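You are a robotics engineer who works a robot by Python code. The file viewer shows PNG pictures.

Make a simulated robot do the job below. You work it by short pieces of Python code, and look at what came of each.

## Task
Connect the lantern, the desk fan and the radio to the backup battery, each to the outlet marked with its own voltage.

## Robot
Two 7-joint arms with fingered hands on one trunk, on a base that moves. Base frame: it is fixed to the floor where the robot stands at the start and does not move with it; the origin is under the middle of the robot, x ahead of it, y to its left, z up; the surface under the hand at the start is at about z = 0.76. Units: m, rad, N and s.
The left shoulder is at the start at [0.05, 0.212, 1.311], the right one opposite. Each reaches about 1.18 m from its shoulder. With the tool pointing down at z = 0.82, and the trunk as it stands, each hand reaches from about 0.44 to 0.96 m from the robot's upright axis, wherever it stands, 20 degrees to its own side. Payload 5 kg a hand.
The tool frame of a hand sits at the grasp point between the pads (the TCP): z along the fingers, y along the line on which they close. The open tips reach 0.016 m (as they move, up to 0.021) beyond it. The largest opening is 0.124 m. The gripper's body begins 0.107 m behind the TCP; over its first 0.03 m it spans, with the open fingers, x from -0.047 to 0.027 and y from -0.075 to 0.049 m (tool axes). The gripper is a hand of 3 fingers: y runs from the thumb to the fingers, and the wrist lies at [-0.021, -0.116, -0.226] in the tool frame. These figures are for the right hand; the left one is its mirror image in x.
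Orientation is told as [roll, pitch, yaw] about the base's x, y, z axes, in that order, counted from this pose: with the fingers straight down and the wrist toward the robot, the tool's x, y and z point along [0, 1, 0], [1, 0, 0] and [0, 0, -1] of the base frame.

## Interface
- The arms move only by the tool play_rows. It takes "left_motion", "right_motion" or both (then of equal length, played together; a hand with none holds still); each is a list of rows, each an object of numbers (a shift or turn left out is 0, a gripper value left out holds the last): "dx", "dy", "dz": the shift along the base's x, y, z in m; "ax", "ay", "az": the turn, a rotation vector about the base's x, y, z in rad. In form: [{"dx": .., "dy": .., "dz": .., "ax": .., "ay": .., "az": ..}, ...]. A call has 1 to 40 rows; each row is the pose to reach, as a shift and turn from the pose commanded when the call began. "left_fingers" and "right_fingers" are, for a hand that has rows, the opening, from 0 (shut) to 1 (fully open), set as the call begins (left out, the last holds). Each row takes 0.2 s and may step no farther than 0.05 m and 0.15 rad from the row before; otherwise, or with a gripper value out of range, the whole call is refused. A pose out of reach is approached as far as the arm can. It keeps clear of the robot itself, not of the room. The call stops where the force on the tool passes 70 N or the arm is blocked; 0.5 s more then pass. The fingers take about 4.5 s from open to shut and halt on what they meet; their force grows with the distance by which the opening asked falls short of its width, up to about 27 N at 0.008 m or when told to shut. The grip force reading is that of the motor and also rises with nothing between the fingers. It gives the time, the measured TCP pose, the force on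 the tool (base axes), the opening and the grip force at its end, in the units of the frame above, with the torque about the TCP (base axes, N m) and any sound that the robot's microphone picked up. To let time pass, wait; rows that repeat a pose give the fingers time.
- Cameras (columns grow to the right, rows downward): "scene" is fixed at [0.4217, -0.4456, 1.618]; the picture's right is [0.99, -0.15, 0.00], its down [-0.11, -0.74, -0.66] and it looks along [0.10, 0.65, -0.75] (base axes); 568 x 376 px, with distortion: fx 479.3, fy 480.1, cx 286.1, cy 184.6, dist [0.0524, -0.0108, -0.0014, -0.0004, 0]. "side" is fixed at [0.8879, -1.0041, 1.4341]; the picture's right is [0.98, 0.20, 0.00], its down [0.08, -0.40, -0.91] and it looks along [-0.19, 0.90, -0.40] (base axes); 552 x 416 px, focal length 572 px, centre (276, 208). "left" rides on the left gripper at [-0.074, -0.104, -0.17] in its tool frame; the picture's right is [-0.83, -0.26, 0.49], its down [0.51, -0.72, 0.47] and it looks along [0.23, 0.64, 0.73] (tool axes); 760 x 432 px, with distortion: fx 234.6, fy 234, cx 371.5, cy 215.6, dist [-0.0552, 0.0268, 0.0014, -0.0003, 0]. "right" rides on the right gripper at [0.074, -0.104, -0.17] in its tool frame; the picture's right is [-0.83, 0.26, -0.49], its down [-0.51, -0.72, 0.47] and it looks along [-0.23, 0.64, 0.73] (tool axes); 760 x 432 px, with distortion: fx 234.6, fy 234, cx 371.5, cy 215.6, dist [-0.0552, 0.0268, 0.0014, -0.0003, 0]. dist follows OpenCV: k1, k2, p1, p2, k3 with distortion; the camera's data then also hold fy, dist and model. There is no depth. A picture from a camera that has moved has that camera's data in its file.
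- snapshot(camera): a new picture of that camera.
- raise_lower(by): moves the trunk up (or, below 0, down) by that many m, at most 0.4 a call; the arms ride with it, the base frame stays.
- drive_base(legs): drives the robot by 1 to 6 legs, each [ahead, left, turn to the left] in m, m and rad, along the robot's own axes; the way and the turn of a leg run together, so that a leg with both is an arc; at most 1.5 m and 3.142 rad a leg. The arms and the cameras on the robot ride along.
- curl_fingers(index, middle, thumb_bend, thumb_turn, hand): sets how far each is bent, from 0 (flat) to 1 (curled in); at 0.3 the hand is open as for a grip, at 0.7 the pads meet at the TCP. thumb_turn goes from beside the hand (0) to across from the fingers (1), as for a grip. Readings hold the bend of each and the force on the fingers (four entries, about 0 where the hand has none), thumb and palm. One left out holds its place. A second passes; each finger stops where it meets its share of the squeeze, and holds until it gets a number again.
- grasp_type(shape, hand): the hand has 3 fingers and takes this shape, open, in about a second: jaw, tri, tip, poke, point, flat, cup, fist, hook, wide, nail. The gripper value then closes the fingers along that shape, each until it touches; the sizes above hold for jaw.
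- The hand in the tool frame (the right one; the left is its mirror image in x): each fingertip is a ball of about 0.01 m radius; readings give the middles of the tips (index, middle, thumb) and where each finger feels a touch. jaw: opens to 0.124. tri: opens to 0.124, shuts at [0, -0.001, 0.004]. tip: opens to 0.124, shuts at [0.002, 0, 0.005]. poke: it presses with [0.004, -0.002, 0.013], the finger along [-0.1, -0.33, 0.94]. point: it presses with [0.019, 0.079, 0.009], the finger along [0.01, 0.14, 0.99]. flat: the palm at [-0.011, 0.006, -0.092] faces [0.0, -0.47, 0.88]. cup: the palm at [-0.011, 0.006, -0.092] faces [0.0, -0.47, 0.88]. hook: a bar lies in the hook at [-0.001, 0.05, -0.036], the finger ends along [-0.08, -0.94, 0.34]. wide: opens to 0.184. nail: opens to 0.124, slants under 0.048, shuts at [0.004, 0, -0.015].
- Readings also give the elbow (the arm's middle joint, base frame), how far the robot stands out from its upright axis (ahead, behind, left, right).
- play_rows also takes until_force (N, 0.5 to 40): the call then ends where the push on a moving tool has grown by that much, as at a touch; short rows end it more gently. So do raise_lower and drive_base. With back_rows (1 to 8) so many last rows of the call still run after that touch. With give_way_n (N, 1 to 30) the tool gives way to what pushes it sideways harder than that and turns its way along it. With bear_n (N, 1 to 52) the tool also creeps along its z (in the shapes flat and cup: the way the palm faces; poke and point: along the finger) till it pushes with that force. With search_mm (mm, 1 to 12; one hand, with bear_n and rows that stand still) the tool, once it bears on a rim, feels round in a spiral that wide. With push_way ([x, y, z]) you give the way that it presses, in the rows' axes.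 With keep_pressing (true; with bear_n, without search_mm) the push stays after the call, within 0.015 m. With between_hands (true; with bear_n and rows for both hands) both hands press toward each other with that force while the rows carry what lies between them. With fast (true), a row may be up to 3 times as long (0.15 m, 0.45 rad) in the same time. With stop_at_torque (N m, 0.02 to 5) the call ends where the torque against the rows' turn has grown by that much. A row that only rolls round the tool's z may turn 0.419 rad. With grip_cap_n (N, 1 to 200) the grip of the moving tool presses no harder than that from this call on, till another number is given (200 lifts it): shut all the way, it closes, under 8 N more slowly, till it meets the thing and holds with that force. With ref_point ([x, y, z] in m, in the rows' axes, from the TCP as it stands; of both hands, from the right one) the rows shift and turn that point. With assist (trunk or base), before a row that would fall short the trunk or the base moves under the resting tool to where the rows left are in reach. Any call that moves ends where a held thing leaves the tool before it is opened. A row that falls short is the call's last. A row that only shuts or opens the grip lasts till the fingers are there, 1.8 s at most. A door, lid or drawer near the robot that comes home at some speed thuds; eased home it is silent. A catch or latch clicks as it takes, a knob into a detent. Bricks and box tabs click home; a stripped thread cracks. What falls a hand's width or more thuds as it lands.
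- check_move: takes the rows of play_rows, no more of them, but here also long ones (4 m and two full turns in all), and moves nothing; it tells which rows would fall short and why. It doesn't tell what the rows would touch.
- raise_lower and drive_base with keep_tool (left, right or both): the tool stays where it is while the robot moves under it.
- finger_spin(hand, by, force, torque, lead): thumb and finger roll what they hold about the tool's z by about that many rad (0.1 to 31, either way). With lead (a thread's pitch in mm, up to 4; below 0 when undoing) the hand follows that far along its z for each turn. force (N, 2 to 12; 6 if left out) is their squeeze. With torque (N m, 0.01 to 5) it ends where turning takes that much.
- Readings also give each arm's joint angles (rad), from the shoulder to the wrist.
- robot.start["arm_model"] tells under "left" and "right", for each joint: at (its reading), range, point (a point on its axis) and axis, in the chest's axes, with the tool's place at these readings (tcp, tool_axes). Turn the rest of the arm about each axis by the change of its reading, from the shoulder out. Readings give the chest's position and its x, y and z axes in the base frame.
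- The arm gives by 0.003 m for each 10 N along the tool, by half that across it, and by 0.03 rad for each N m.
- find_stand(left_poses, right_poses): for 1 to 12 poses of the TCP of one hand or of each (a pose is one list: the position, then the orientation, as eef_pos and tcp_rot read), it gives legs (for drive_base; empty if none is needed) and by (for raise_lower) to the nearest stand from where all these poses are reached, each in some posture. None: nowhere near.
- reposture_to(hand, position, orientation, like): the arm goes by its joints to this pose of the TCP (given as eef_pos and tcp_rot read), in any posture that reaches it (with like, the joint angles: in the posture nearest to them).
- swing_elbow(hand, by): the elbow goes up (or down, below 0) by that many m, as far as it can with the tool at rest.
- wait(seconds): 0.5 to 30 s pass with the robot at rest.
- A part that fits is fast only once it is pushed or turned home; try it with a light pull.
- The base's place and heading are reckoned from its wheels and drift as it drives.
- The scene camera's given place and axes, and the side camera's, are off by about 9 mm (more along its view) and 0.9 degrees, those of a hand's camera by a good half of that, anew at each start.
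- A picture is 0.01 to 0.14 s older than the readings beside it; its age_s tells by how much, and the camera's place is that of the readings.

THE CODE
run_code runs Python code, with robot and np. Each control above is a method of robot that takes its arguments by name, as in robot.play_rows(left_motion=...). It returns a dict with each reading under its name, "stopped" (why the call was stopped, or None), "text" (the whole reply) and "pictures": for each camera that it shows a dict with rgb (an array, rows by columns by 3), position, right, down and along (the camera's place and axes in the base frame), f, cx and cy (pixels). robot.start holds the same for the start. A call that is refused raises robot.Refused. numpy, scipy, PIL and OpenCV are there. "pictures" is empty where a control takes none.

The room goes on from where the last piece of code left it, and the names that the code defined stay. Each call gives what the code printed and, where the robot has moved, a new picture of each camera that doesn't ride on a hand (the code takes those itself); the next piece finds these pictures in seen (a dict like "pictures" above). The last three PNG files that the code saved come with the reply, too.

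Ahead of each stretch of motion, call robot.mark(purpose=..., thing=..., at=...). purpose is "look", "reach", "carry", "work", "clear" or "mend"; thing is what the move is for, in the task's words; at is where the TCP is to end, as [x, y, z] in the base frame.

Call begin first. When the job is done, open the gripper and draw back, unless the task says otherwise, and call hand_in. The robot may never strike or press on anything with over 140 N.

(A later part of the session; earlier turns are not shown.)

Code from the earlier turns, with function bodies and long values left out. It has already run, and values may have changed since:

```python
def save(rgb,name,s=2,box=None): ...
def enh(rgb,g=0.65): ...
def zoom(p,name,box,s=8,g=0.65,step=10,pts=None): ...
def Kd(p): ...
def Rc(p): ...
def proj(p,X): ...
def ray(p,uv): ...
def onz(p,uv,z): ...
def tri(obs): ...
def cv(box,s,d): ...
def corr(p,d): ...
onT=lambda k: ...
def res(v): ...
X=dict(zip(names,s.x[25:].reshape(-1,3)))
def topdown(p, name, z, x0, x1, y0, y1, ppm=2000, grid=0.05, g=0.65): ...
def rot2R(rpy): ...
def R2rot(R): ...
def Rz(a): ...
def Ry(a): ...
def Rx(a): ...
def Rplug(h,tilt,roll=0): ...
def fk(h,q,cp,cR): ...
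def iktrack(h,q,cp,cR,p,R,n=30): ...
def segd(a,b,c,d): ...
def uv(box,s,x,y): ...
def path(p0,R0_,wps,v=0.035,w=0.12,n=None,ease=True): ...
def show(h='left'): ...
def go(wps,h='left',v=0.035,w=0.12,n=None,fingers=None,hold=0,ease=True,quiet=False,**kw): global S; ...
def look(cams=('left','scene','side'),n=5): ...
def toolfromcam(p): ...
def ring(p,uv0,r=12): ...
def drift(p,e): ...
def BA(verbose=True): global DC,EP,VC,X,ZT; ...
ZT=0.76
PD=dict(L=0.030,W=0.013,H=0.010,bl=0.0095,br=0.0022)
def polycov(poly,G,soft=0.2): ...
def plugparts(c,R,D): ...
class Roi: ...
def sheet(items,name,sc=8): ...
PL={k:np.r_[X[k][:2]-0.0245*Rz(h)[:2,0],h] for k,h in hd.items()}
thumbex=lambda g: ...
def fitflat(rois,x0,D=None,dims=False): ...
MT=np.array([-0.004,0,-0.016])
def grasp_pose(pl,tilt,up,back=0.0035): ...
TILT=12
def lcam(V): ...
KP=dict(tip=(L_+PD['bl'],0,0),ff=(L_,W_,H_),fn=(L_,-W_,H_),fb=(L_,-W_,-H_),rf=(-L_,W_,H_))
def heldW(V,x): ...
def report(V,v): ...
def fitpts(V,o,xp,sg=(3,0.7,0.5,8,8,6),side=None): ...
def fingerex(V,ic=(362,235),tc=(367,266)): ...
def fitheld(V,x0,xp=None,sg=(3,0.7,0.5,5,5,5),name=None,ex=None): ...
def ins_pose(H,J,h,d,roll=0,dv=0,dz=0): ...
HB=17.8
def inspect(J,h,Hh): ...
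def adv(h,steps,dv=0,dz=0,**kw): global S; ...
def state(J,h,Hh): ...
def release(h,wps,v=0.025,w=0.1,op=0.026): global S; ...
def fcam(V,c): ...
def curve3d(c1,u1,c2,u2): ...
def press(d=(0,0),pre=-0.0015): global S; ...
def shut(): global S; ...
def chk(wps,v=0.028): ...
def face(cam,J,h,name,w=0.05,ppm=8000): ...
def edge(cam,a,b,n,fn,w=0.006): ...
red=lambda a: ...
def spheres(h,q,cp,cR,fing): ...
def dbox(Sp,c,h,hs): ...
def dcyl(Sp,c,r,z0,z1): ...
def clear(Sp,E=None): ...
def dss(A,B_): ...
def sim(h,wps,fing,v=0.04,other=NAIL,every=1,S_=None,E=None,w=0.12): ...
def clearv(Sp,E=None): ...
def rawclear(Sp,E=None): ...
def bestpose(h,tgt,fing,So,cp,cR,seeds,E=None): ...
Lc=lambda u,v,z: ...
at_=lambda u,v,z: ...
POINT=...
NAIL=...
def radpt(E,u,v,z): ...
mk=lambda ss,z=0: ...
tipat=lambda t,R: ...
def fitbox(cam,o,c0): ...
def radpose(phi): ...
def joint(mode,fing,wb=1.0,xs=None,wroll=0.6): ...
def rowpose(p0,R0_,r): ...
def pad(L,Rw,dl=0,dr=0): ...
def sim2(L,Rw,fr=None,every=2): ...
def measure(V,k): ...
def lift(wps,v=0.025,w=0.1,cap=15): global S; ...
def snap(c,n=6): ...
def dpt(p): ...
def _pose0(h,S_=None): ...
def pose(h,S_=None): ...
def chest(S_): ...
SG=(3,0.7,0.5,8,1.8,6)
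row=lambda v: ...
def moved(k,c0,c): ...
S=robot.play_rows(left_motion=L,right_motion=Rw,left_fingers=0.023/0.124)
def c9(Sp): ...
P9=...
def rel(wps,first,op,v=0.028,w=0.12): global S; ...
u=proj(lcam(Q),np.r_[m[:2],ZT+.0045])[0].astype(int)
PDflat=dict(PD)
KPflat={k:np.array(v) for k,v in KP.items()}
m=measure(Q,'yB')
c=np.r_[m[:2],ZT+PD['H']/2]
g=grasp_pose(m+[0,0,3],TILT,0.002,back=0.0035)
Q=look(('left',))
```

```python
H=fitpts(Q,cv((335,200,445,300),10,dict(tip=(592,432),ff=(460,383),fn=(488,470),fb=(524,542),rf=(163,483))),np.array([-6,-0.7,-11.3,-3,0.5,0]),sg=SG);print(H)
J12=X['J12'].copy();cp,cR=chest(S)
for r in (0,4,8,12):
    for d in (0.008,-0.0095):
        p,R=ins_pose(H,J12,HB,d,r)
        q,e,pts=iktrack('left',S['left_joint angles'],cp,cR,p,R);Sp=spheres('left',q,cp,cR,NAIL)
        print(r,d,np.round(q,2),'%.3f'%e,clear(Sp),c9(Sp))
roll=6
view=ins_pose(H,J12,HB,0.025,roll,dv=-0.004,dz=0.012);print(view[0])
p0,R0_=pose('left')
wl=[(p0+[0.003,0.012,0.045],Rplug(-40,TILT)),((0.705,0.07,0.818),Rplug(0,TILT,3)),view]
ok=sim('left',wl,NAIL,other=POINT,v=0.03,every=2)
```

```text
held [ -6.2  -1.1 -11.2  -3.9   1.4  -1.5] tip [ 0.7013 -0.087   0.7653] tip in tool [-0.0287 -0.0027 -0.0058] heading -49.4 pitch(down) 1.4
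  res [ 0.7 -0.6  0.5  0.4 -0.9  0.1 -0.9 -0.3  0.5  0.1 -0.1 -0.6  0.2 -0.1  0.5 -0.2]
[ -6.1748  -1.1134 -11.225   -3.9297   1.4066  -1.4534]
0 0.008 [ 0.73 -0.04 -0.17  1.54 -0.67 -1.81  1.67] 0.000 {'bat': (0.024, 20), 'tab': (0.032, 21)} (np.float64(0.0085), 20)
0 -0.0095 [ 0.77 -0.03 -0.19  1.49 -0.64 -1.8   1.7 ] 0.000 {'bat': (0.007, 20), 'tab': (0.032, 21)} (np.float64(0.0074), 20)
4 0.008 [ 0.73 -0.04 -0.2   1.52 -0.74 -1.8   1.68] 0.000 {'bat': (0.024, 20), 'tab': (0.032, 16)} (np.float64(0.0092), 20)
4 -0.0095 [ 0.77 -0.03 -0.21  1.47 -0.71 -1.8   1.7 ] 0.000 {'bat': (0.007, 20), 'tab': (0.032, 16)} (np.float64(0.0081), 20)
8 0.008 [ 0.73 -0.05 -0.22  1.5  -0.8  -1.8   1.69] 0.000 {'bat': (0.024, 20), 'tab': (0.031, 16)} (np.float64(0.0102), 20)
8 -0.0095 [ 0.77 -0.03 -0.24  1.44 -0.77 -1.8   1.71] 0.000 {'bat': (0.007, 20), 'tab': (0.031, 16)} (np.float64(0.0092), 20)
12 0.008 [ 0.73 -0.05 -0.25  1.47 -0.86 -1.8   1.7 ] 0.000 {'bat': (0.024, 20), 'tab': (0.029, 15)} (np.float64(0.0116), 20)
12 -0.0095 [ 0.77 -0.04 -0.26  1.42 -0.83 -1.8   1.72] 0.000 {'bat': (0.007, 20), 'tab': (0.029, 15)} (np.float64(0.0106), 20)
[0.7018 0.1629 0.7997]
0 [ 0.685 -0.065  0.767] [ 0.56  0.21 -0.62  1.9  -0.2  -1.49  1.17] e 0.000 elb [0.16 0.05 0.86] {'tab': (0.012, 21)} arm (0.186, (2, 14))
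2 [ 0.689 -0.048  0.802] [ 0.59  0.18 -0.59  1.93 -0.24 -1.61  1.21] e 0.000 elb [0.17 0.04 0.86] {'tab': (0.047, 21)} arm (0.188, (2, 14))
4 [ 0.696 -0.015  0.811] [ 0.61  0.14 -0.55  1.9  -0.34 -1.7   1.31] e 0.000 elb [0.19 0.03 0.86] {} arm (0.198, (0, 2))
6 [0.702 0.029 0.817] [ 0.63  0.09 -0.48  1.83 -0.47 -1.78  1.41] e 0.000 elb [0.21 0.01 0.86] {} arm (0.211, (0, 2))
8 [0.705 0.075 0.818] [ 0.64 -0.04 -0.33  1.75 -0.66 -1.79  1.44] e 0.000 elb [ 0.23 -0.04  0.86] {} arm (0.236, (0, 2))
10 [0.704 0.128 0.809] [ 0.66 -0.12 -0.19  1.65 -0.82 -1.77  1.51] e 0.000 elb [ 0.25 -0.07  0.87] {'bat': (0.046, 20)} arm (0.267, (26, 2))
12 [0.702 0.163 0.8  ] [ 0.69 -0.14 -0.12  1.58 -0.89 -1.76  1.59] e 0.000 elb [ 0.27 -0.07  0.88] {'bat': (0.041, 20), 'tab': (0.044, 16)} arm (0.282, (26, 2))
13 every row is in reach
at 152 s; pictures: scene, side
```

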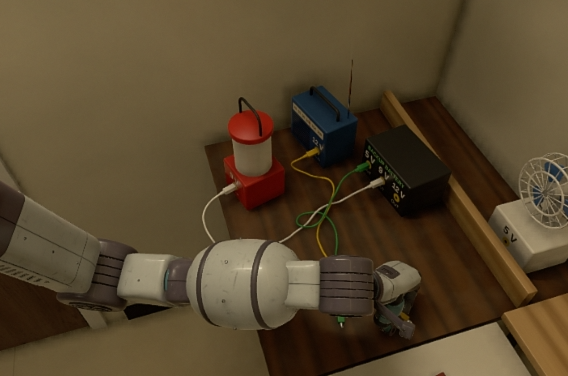

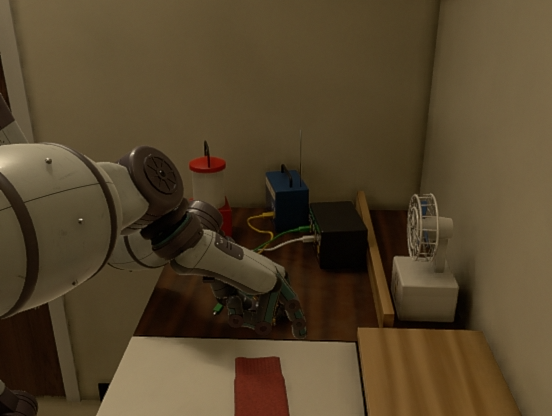

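```python
robot.mark(purpose='carry',thing='yellow plug to the 12 V outlet',at=list(map(float,view[0])))
ok=lift(wl,v=0.026,w=0.11,cap=18)
Q=inspect(J12,HB,H)
zoom(Q['left'],'c.png',(200,80,600,400),3)
```

```text
every row is in reach
t 155.8 stop None pos [0.7008 0.1653 0.7998] rot [-0.244 -0.099  1.957] F [0.3, -0.6, 0.5] M [-0.02, -0.02, -0.05] open 0.0061 grip 8.2 [7.7, 0.0, 0.0, 0.0, 7.8, 0.0]
   tips [[-0.0063, 0.0118, -0.0137], [0.0115, -0.0032, -0.0709], [-0.0036, -0.0144, -0.0167]] q [ 0.752  0.103 -0.384  1.576 -0.581 -1.937  1.799] elbow [0.2536 0.0326 0.8856]
    left_touch : [[-0.0042, 0.0054, -0.0129], None, [-0.003, -0.0063, -0.0155]]
    left joints allow a turn about the tool's z of : [5.76, -1.222]
    stops so far : 1
view 51
tip rel jack (along,left,up) mm [-24.2  -3.   10.3]
at 156 s; pictures: scene, side, a.png, b.png, c.png
```

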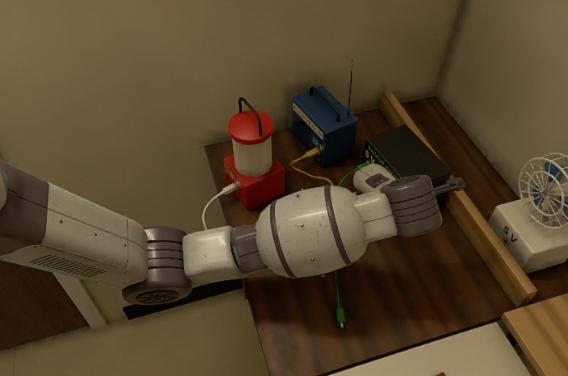

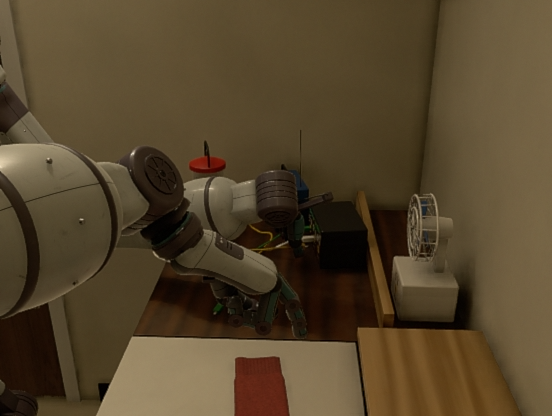

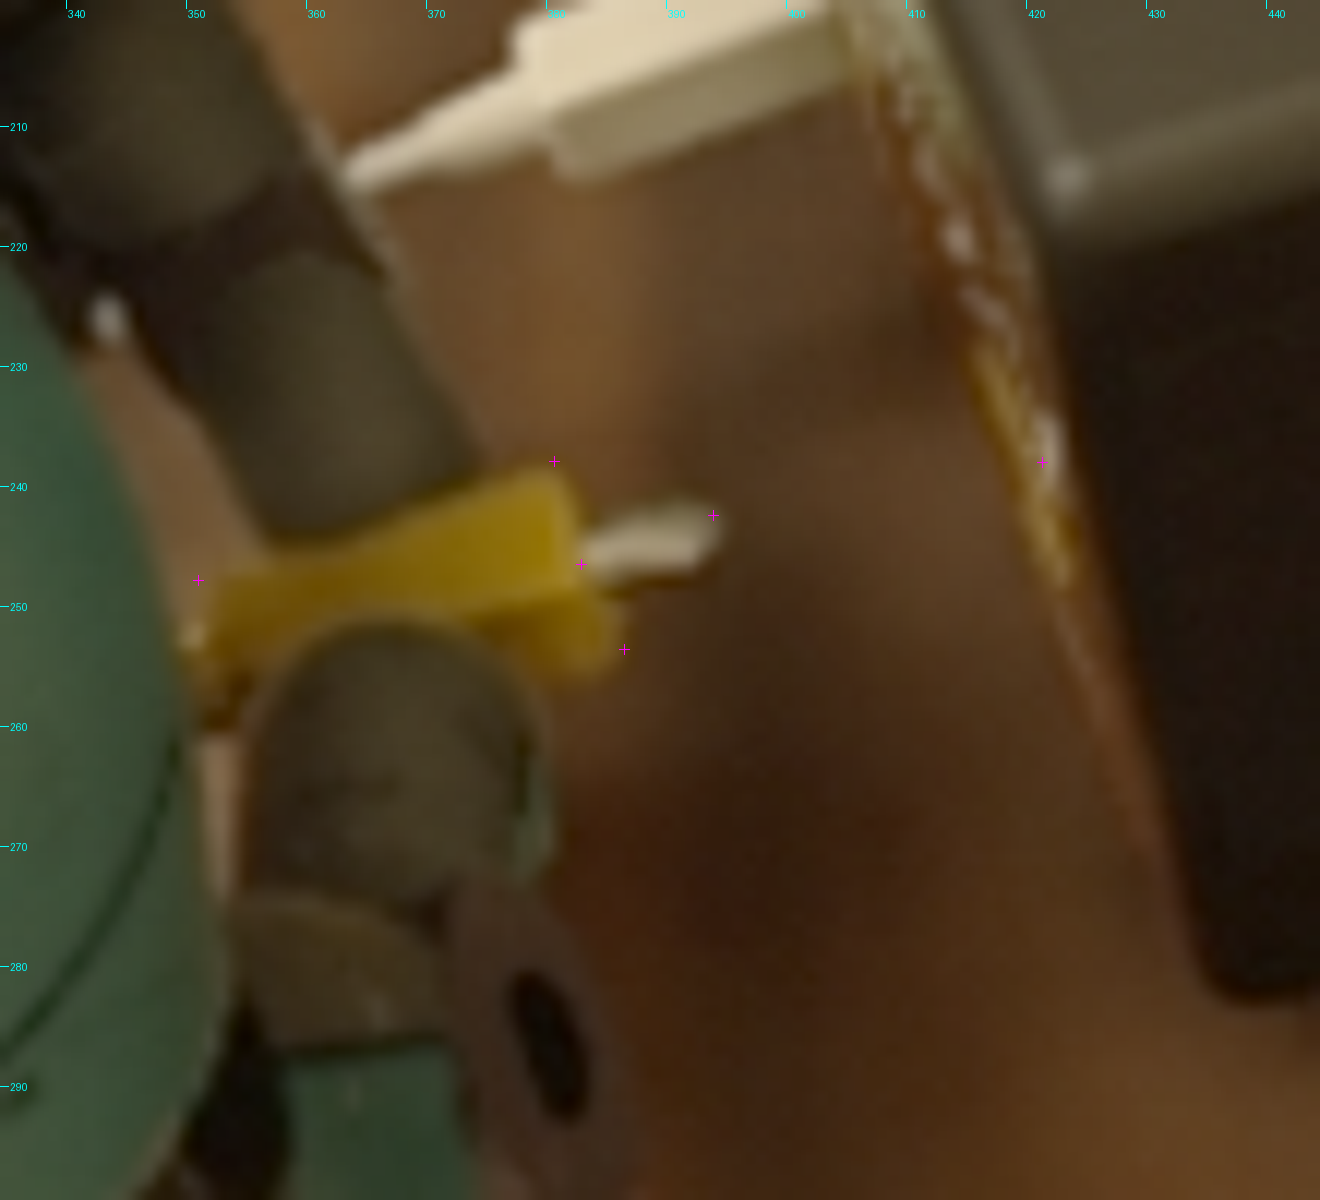

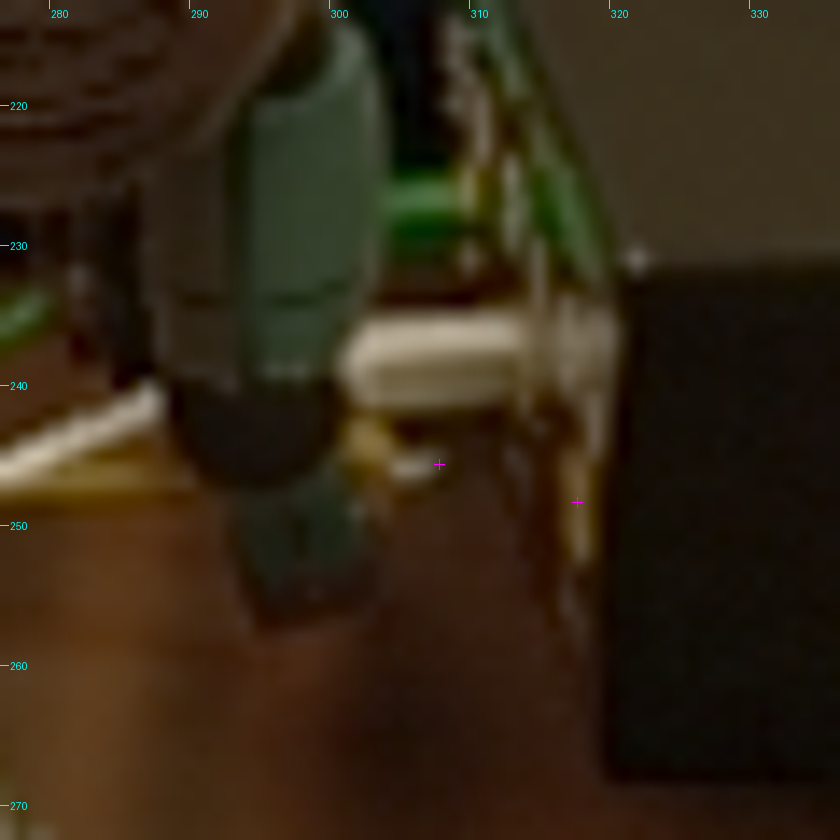

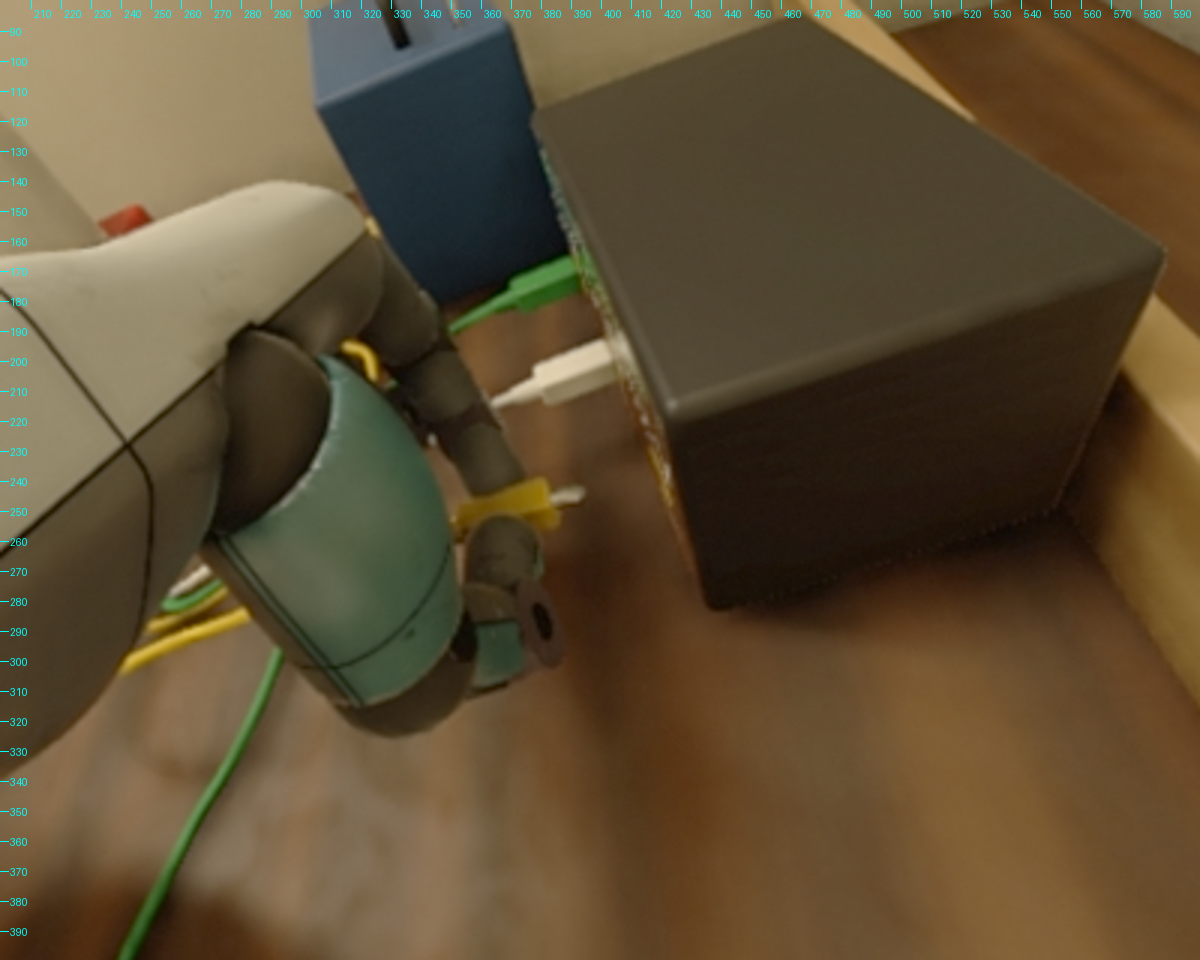

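```python
H=fitpts(Q,cv((335,200,445,300),12,dict(tip=(715,528),ff=(558,464),fn=(583,566),fb=(625,652),rf=(203,586))),H,sg=SG,side=np.array([307.8,245.9]))
J12=X['J12']-0.001*Rz(HB)[:,0]
tg=ins_pose(H,J12,HB,0.003,roll)
robot.mark(purpose='carry',thing='yellow plug to the 12 V outlet',at=list(map(float,tg[0])))
go([tg],v=0.007,w=0.05,quiet=True)
state(J12,HB,H)
Q=inspect(J12,HB,H)
zoom(Q['left'],'c.png',(340,170,450,300),9,pts=proj(lcam(Q),P9+[X['bTfn'],X['bBfn']]))
```

```text
held [ -6.1  -1.4 -11.   -4.    1.7  -2.7] tip [0.7285 0.17   0.8098] tip in tool [-0.0286 -0.003  -0.0055] heading 18.0 pitch(down) 0.1
  res [ 0.2 -1.4 -0.2  0.5  0.   0.4  0.2  0.8 -0.6 -0.6  0.  -0.4  0.4 -0.   0.2 -0.2  0.3  0. ]
t 157.1 stop: None | tip-jack cam [-2.6 -0.9  0.6] read [-3.2 -1.8  0.5] F [-0.  -0.4 -0.2] M [0.01, -0.02, -0.01] grip 8.9 0.0061 [[-0.0036, 0.0054, -0.0135], None, [-0.0027, -0.0063, -0.0148]]
view 52
tip rel jack (along,left,up) mm [-2.6 -0.9  0.6]
at 157 s; pictures: scene, side, a.png, b.png, c.png
```

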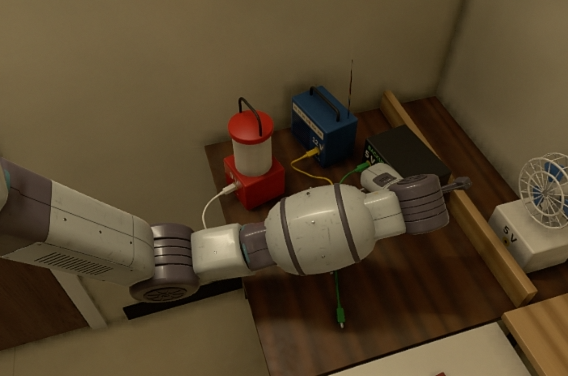

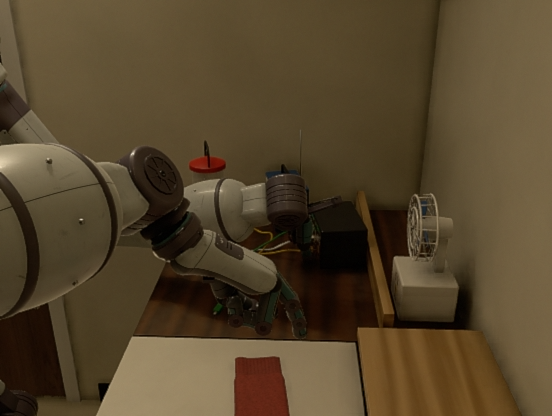

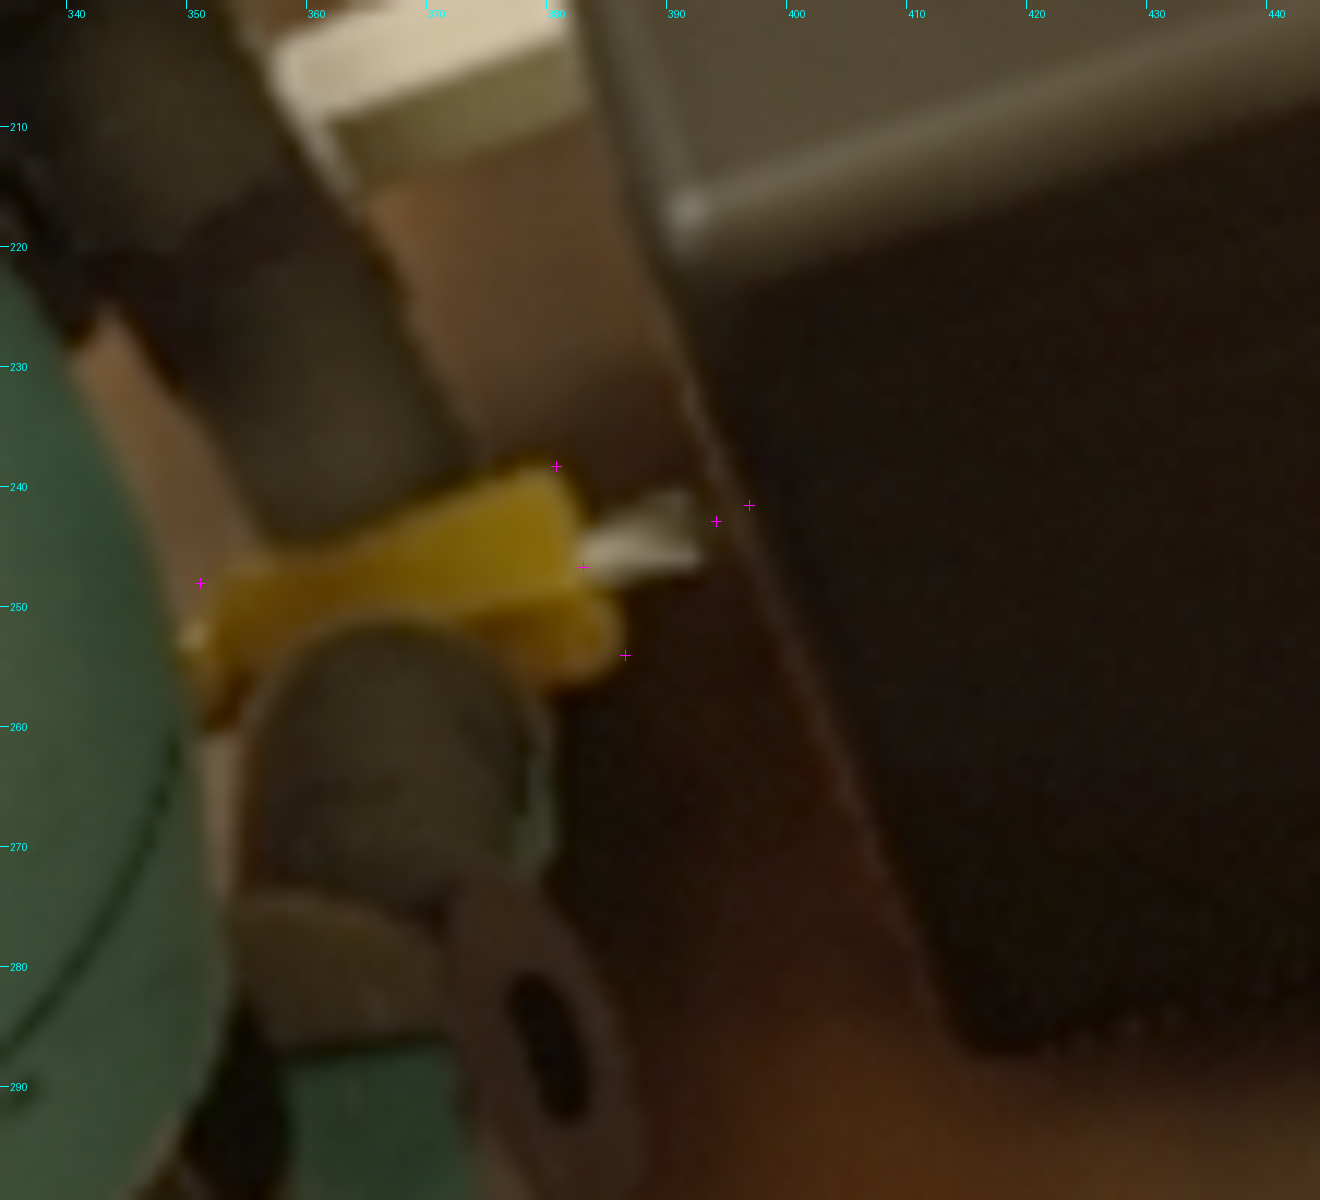

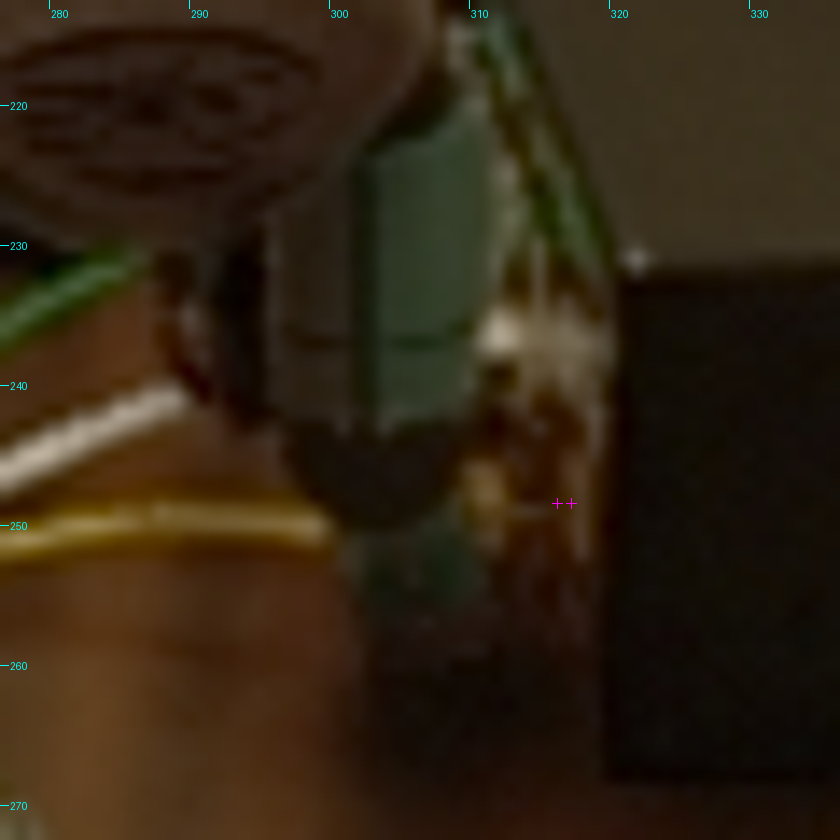

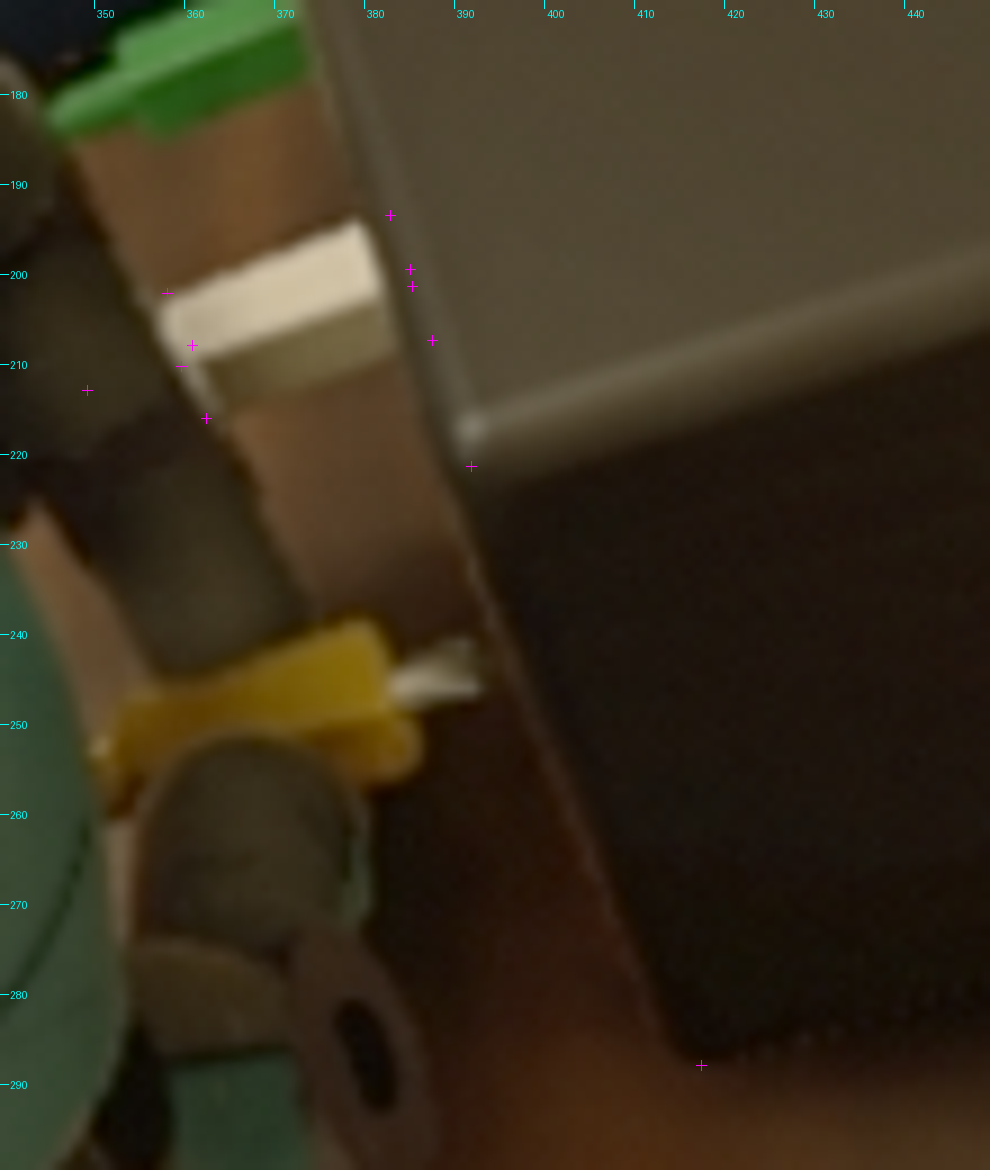

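```python
p,_=pose('left')
robot.mark(purpose='work',thing='yellow plug into the 12 V outlet',at=list(map(float,p+Rz(HB)@[0.012,0.001,0])))
adv(HB,[0.8,2.2,3.7,5.2,6.7,8.2,9.7,11.2,12.5],dv=1.1,dz=-0.2,until_force=7)
state(J12,HB,H);print(S['left_finger forces'])
Q=inspect(J12,HB,H)
```

```text
t 159.6 stop: stopped in row 9 (left hand): the force on the tool changed by as much as was asked; the commanded pose now lies on the row's line, as far along as the tool got | tip-jack cam [ 4.9 -1.2  1.6] read [ 5.2 -0.3  2.4] F [-0.4 -0.2  0. ] M [-0.04, -0.03, 0.03] grip 17.7 0.0055 [[-0.0028, 0.0049, -0.0111], None, [-0.001, -0.0055, -0.0127]]
    stopped in row 9 (left hand) : the force on the tool changed by as much as was asked; the commanded pose now lies on the row's line, as far along as the tool got
[16.1, 0.0, 0.0, 0.0, 15.8, 0.1]
view 53
tip rel jack (along,left,up) mm [ 4.9 -1.2  1.6]
at 160 s; pictures: scene, side, a.png, b.png
```

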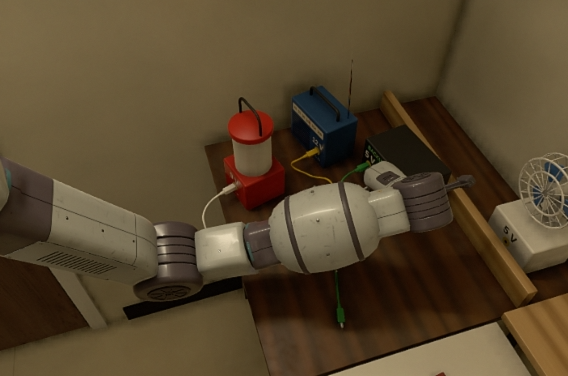

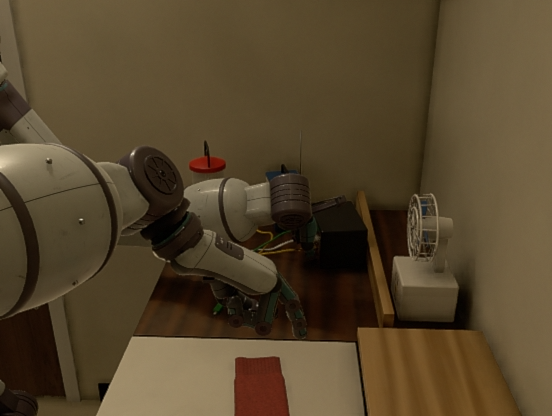

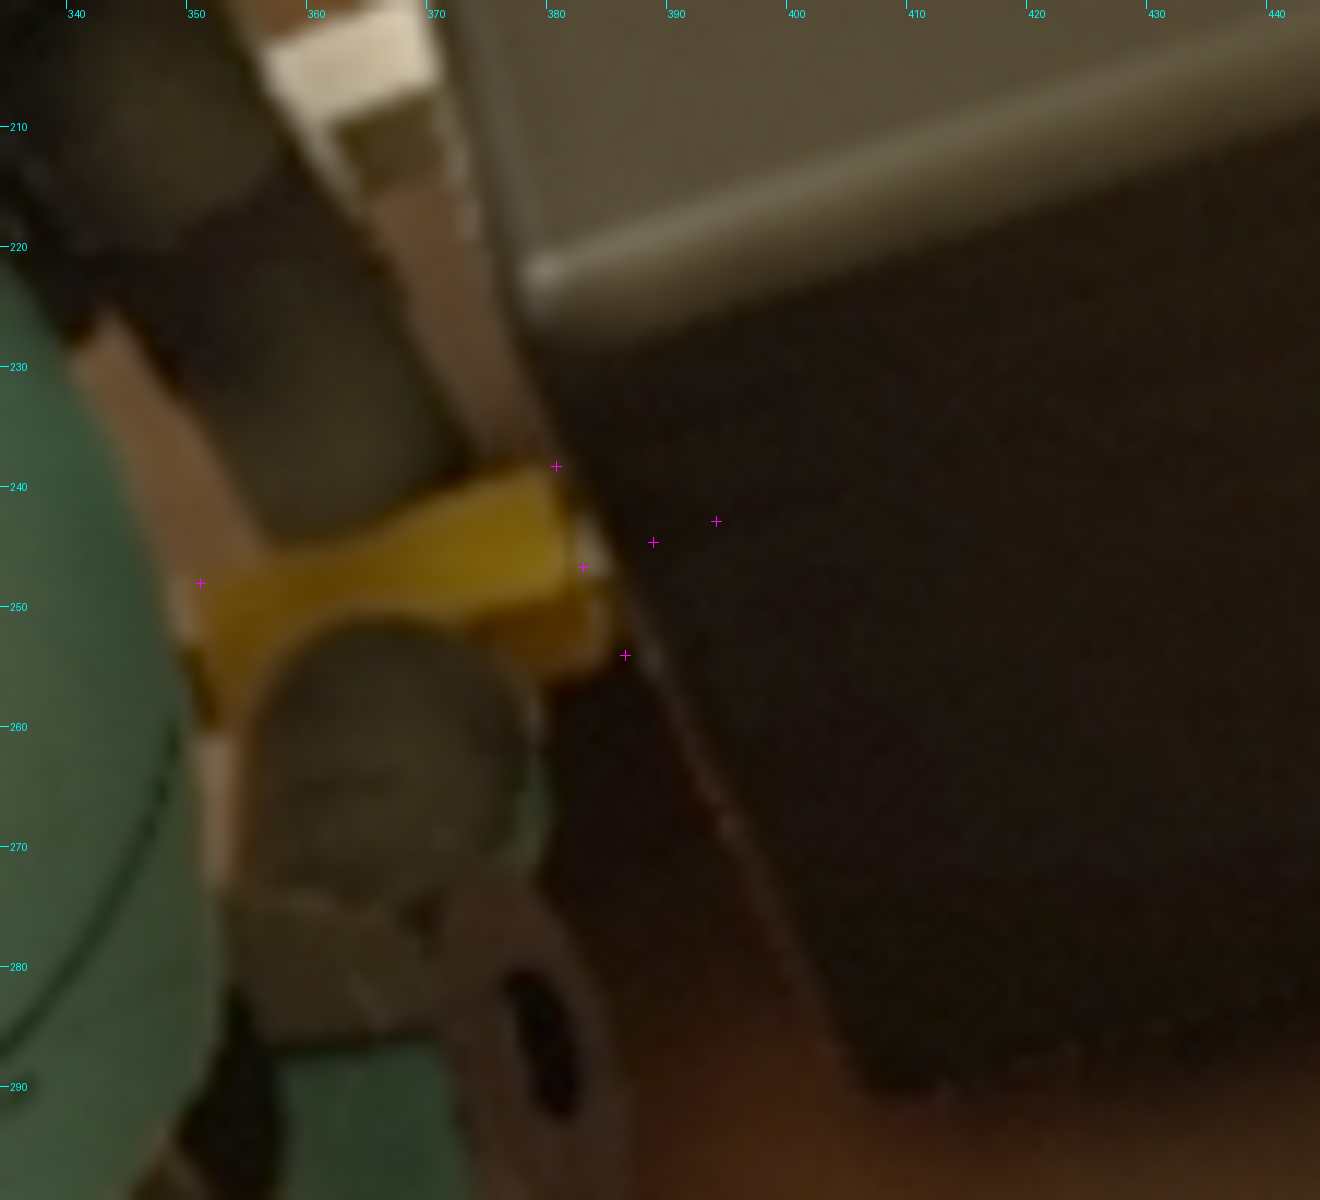

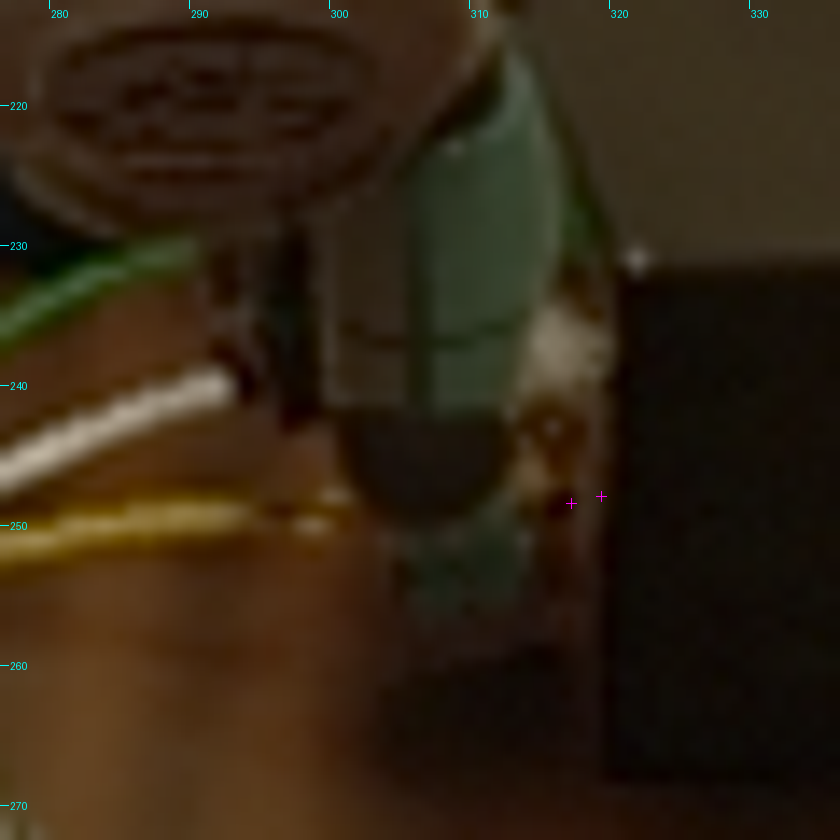

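```python
p,_=pose('left')
robot.mark(purpose='work',thing='yellow plug into the 12 V outlet',at=list(map(float,p+Rz(HB)@[0.006,0,0])))
adv(HB,[1.5,3,4.5,6,7.5,9,10,11],dz=-0.3,until_force=14)
state(J12,HB,H);print(S['left_finger forces'])
if 'snap' in str(S.get('heard')):
    f=-(Rz(HB).T@S['left_force'])[0];b=min(9,2.0+0.52*f);print(f,b)
    robot.mark(purpose='work',thing='light pull on the plug in the 12 V outlet',at=list(map(float,p+Rz(HB)@[0.004,0,0])))
    adv(HB,[-b*0.3,-b*0.6,-b*0.85,-b,-b,-b]);state(J12,HB,H)
Q=inspect(J12,HB,H)
```

```text
t 161.6 stop: None | tip-jack cam [14.3 -0.1  1.4] read [12.7 -1.6  2.6] F [-10.9  -1.1  -0.2] M [0.04, -0.15, 0.03] grip 18.2 0.0059 [[-0.0053, 0.0051, -0.0118], None, [-0.0012, -0.0051, -0.0143]]
    heard : snap
[14.5, 0.0, 0.0, 0.1, 15.4, 0.0]
10.866353269259053 7.650503700014707
t 163.1 stop: None | tip-jack cam [11.5 -0.1  1.2] read [11.6 -0.7  2. ] F [ 3.3 -1.7  0.3] M [0.02, 0.05, -0.05] grip 18.0 0.0054 [[-0.003, 0.0044, -0.0111], None, [-0.0025, -0.0065, -0.0122]]
view 54
tip rel jack (along,left,up) mm [11.5 -0.1  1.2]
at 163 s; pictures: scene, side, a.png, b.png
```

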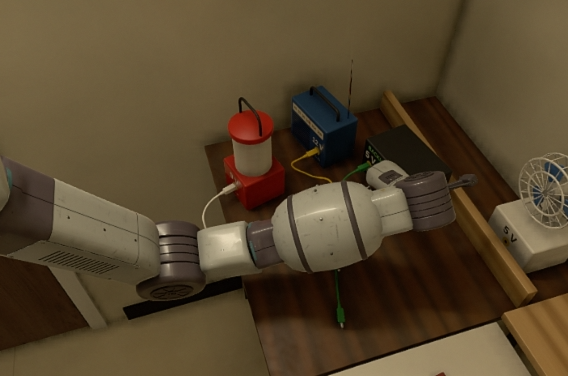

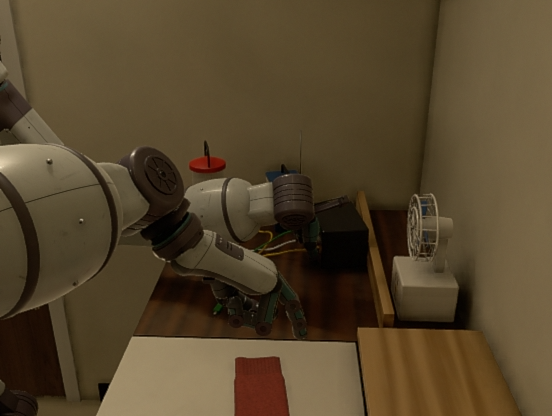

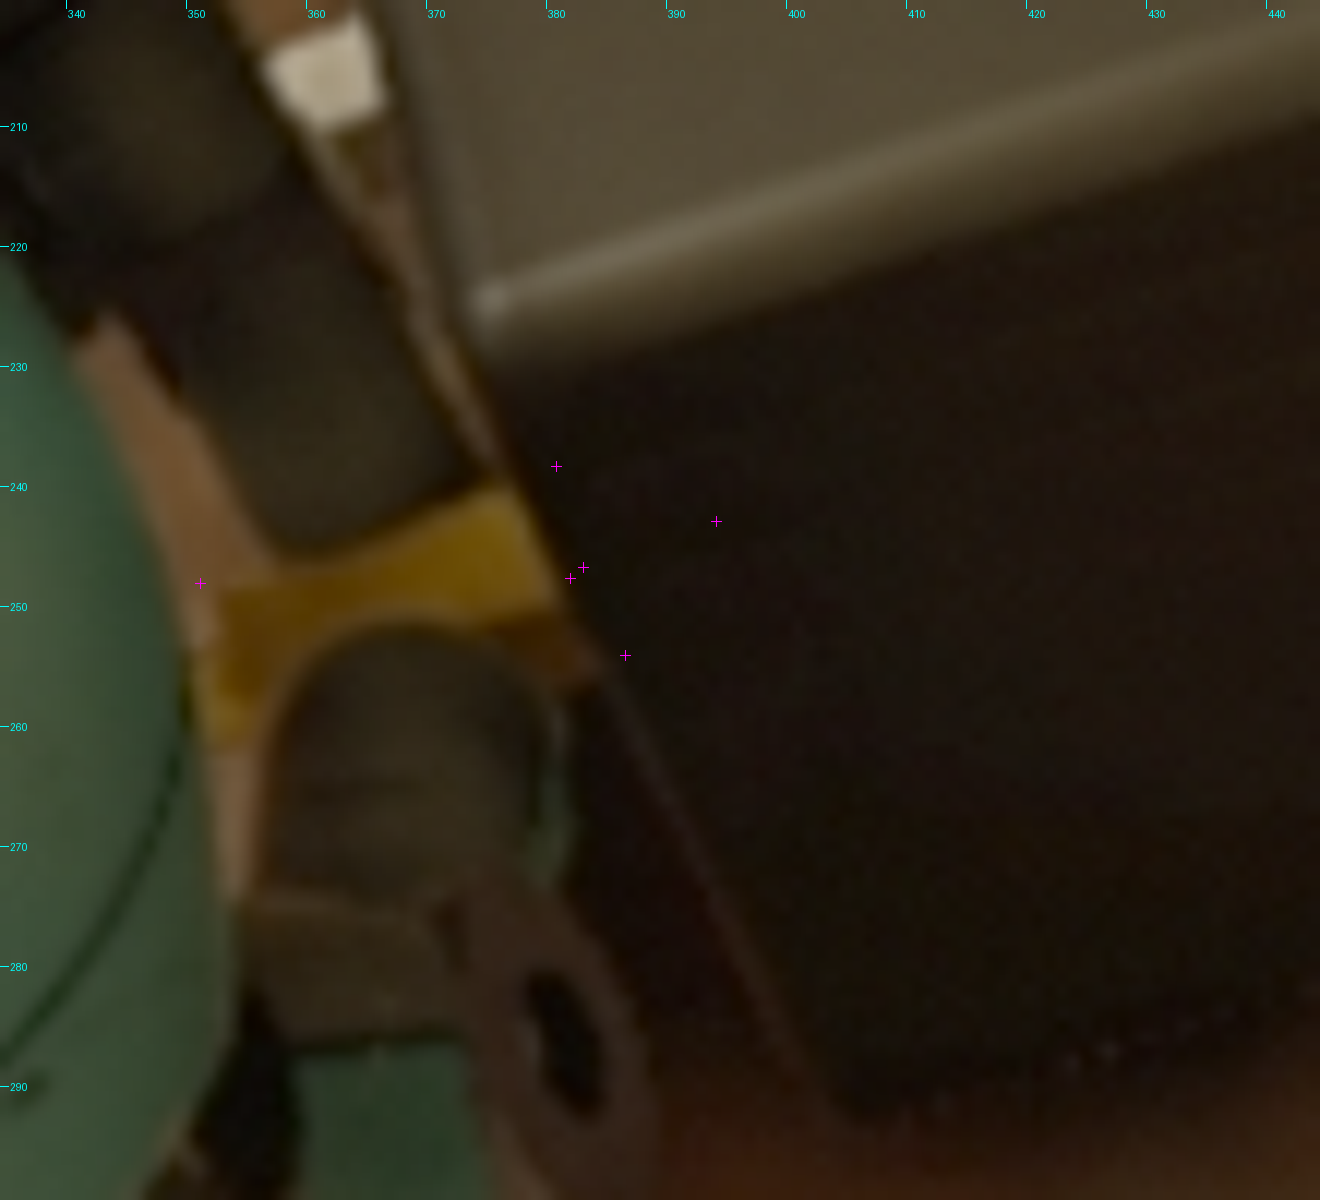

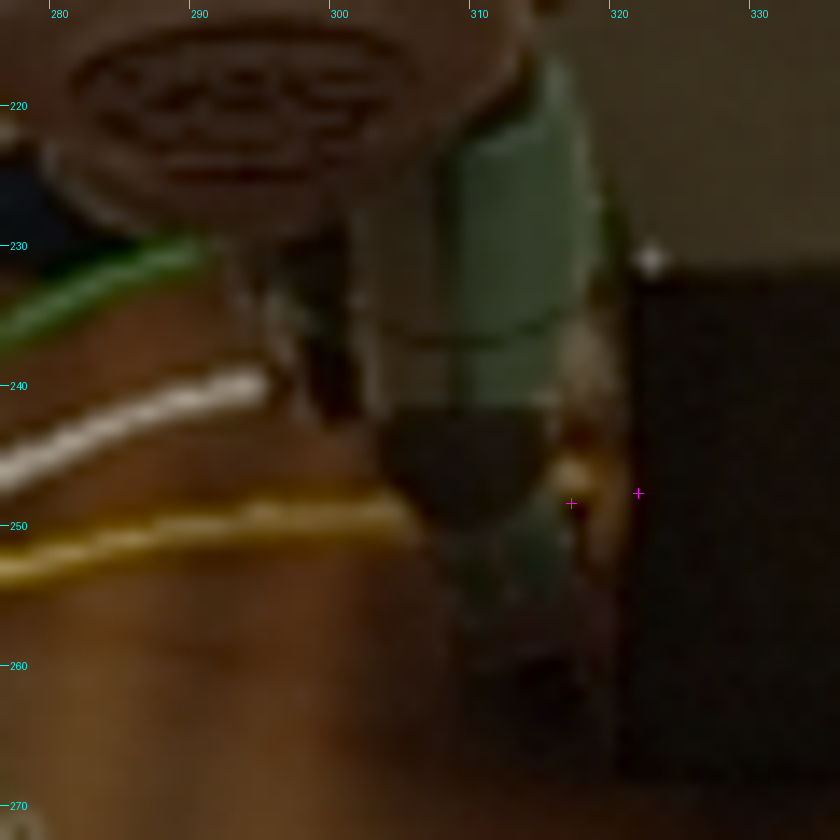

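```python
Q=look(('left','scene','side','right'),n=10)
cor=[np.r_[X['tabBL'][:2],z] for z in np.arange(0.76,1.5,0.05)]
zoom(Q['scene'],'a.png',(380,0,568,130),7,pts=proj(fcam(Q,'scene'),cor[:8]))
zoom(Q['side'],'b.png',(340,0,552,345),3,pts=proj(fcam(Q,'side'),cor))
zoom(Q['right'],'c.png',(0,0,760,432),2)
```

```text
view 55
at 163 s; pictures: a.png, b.png, c.png
```

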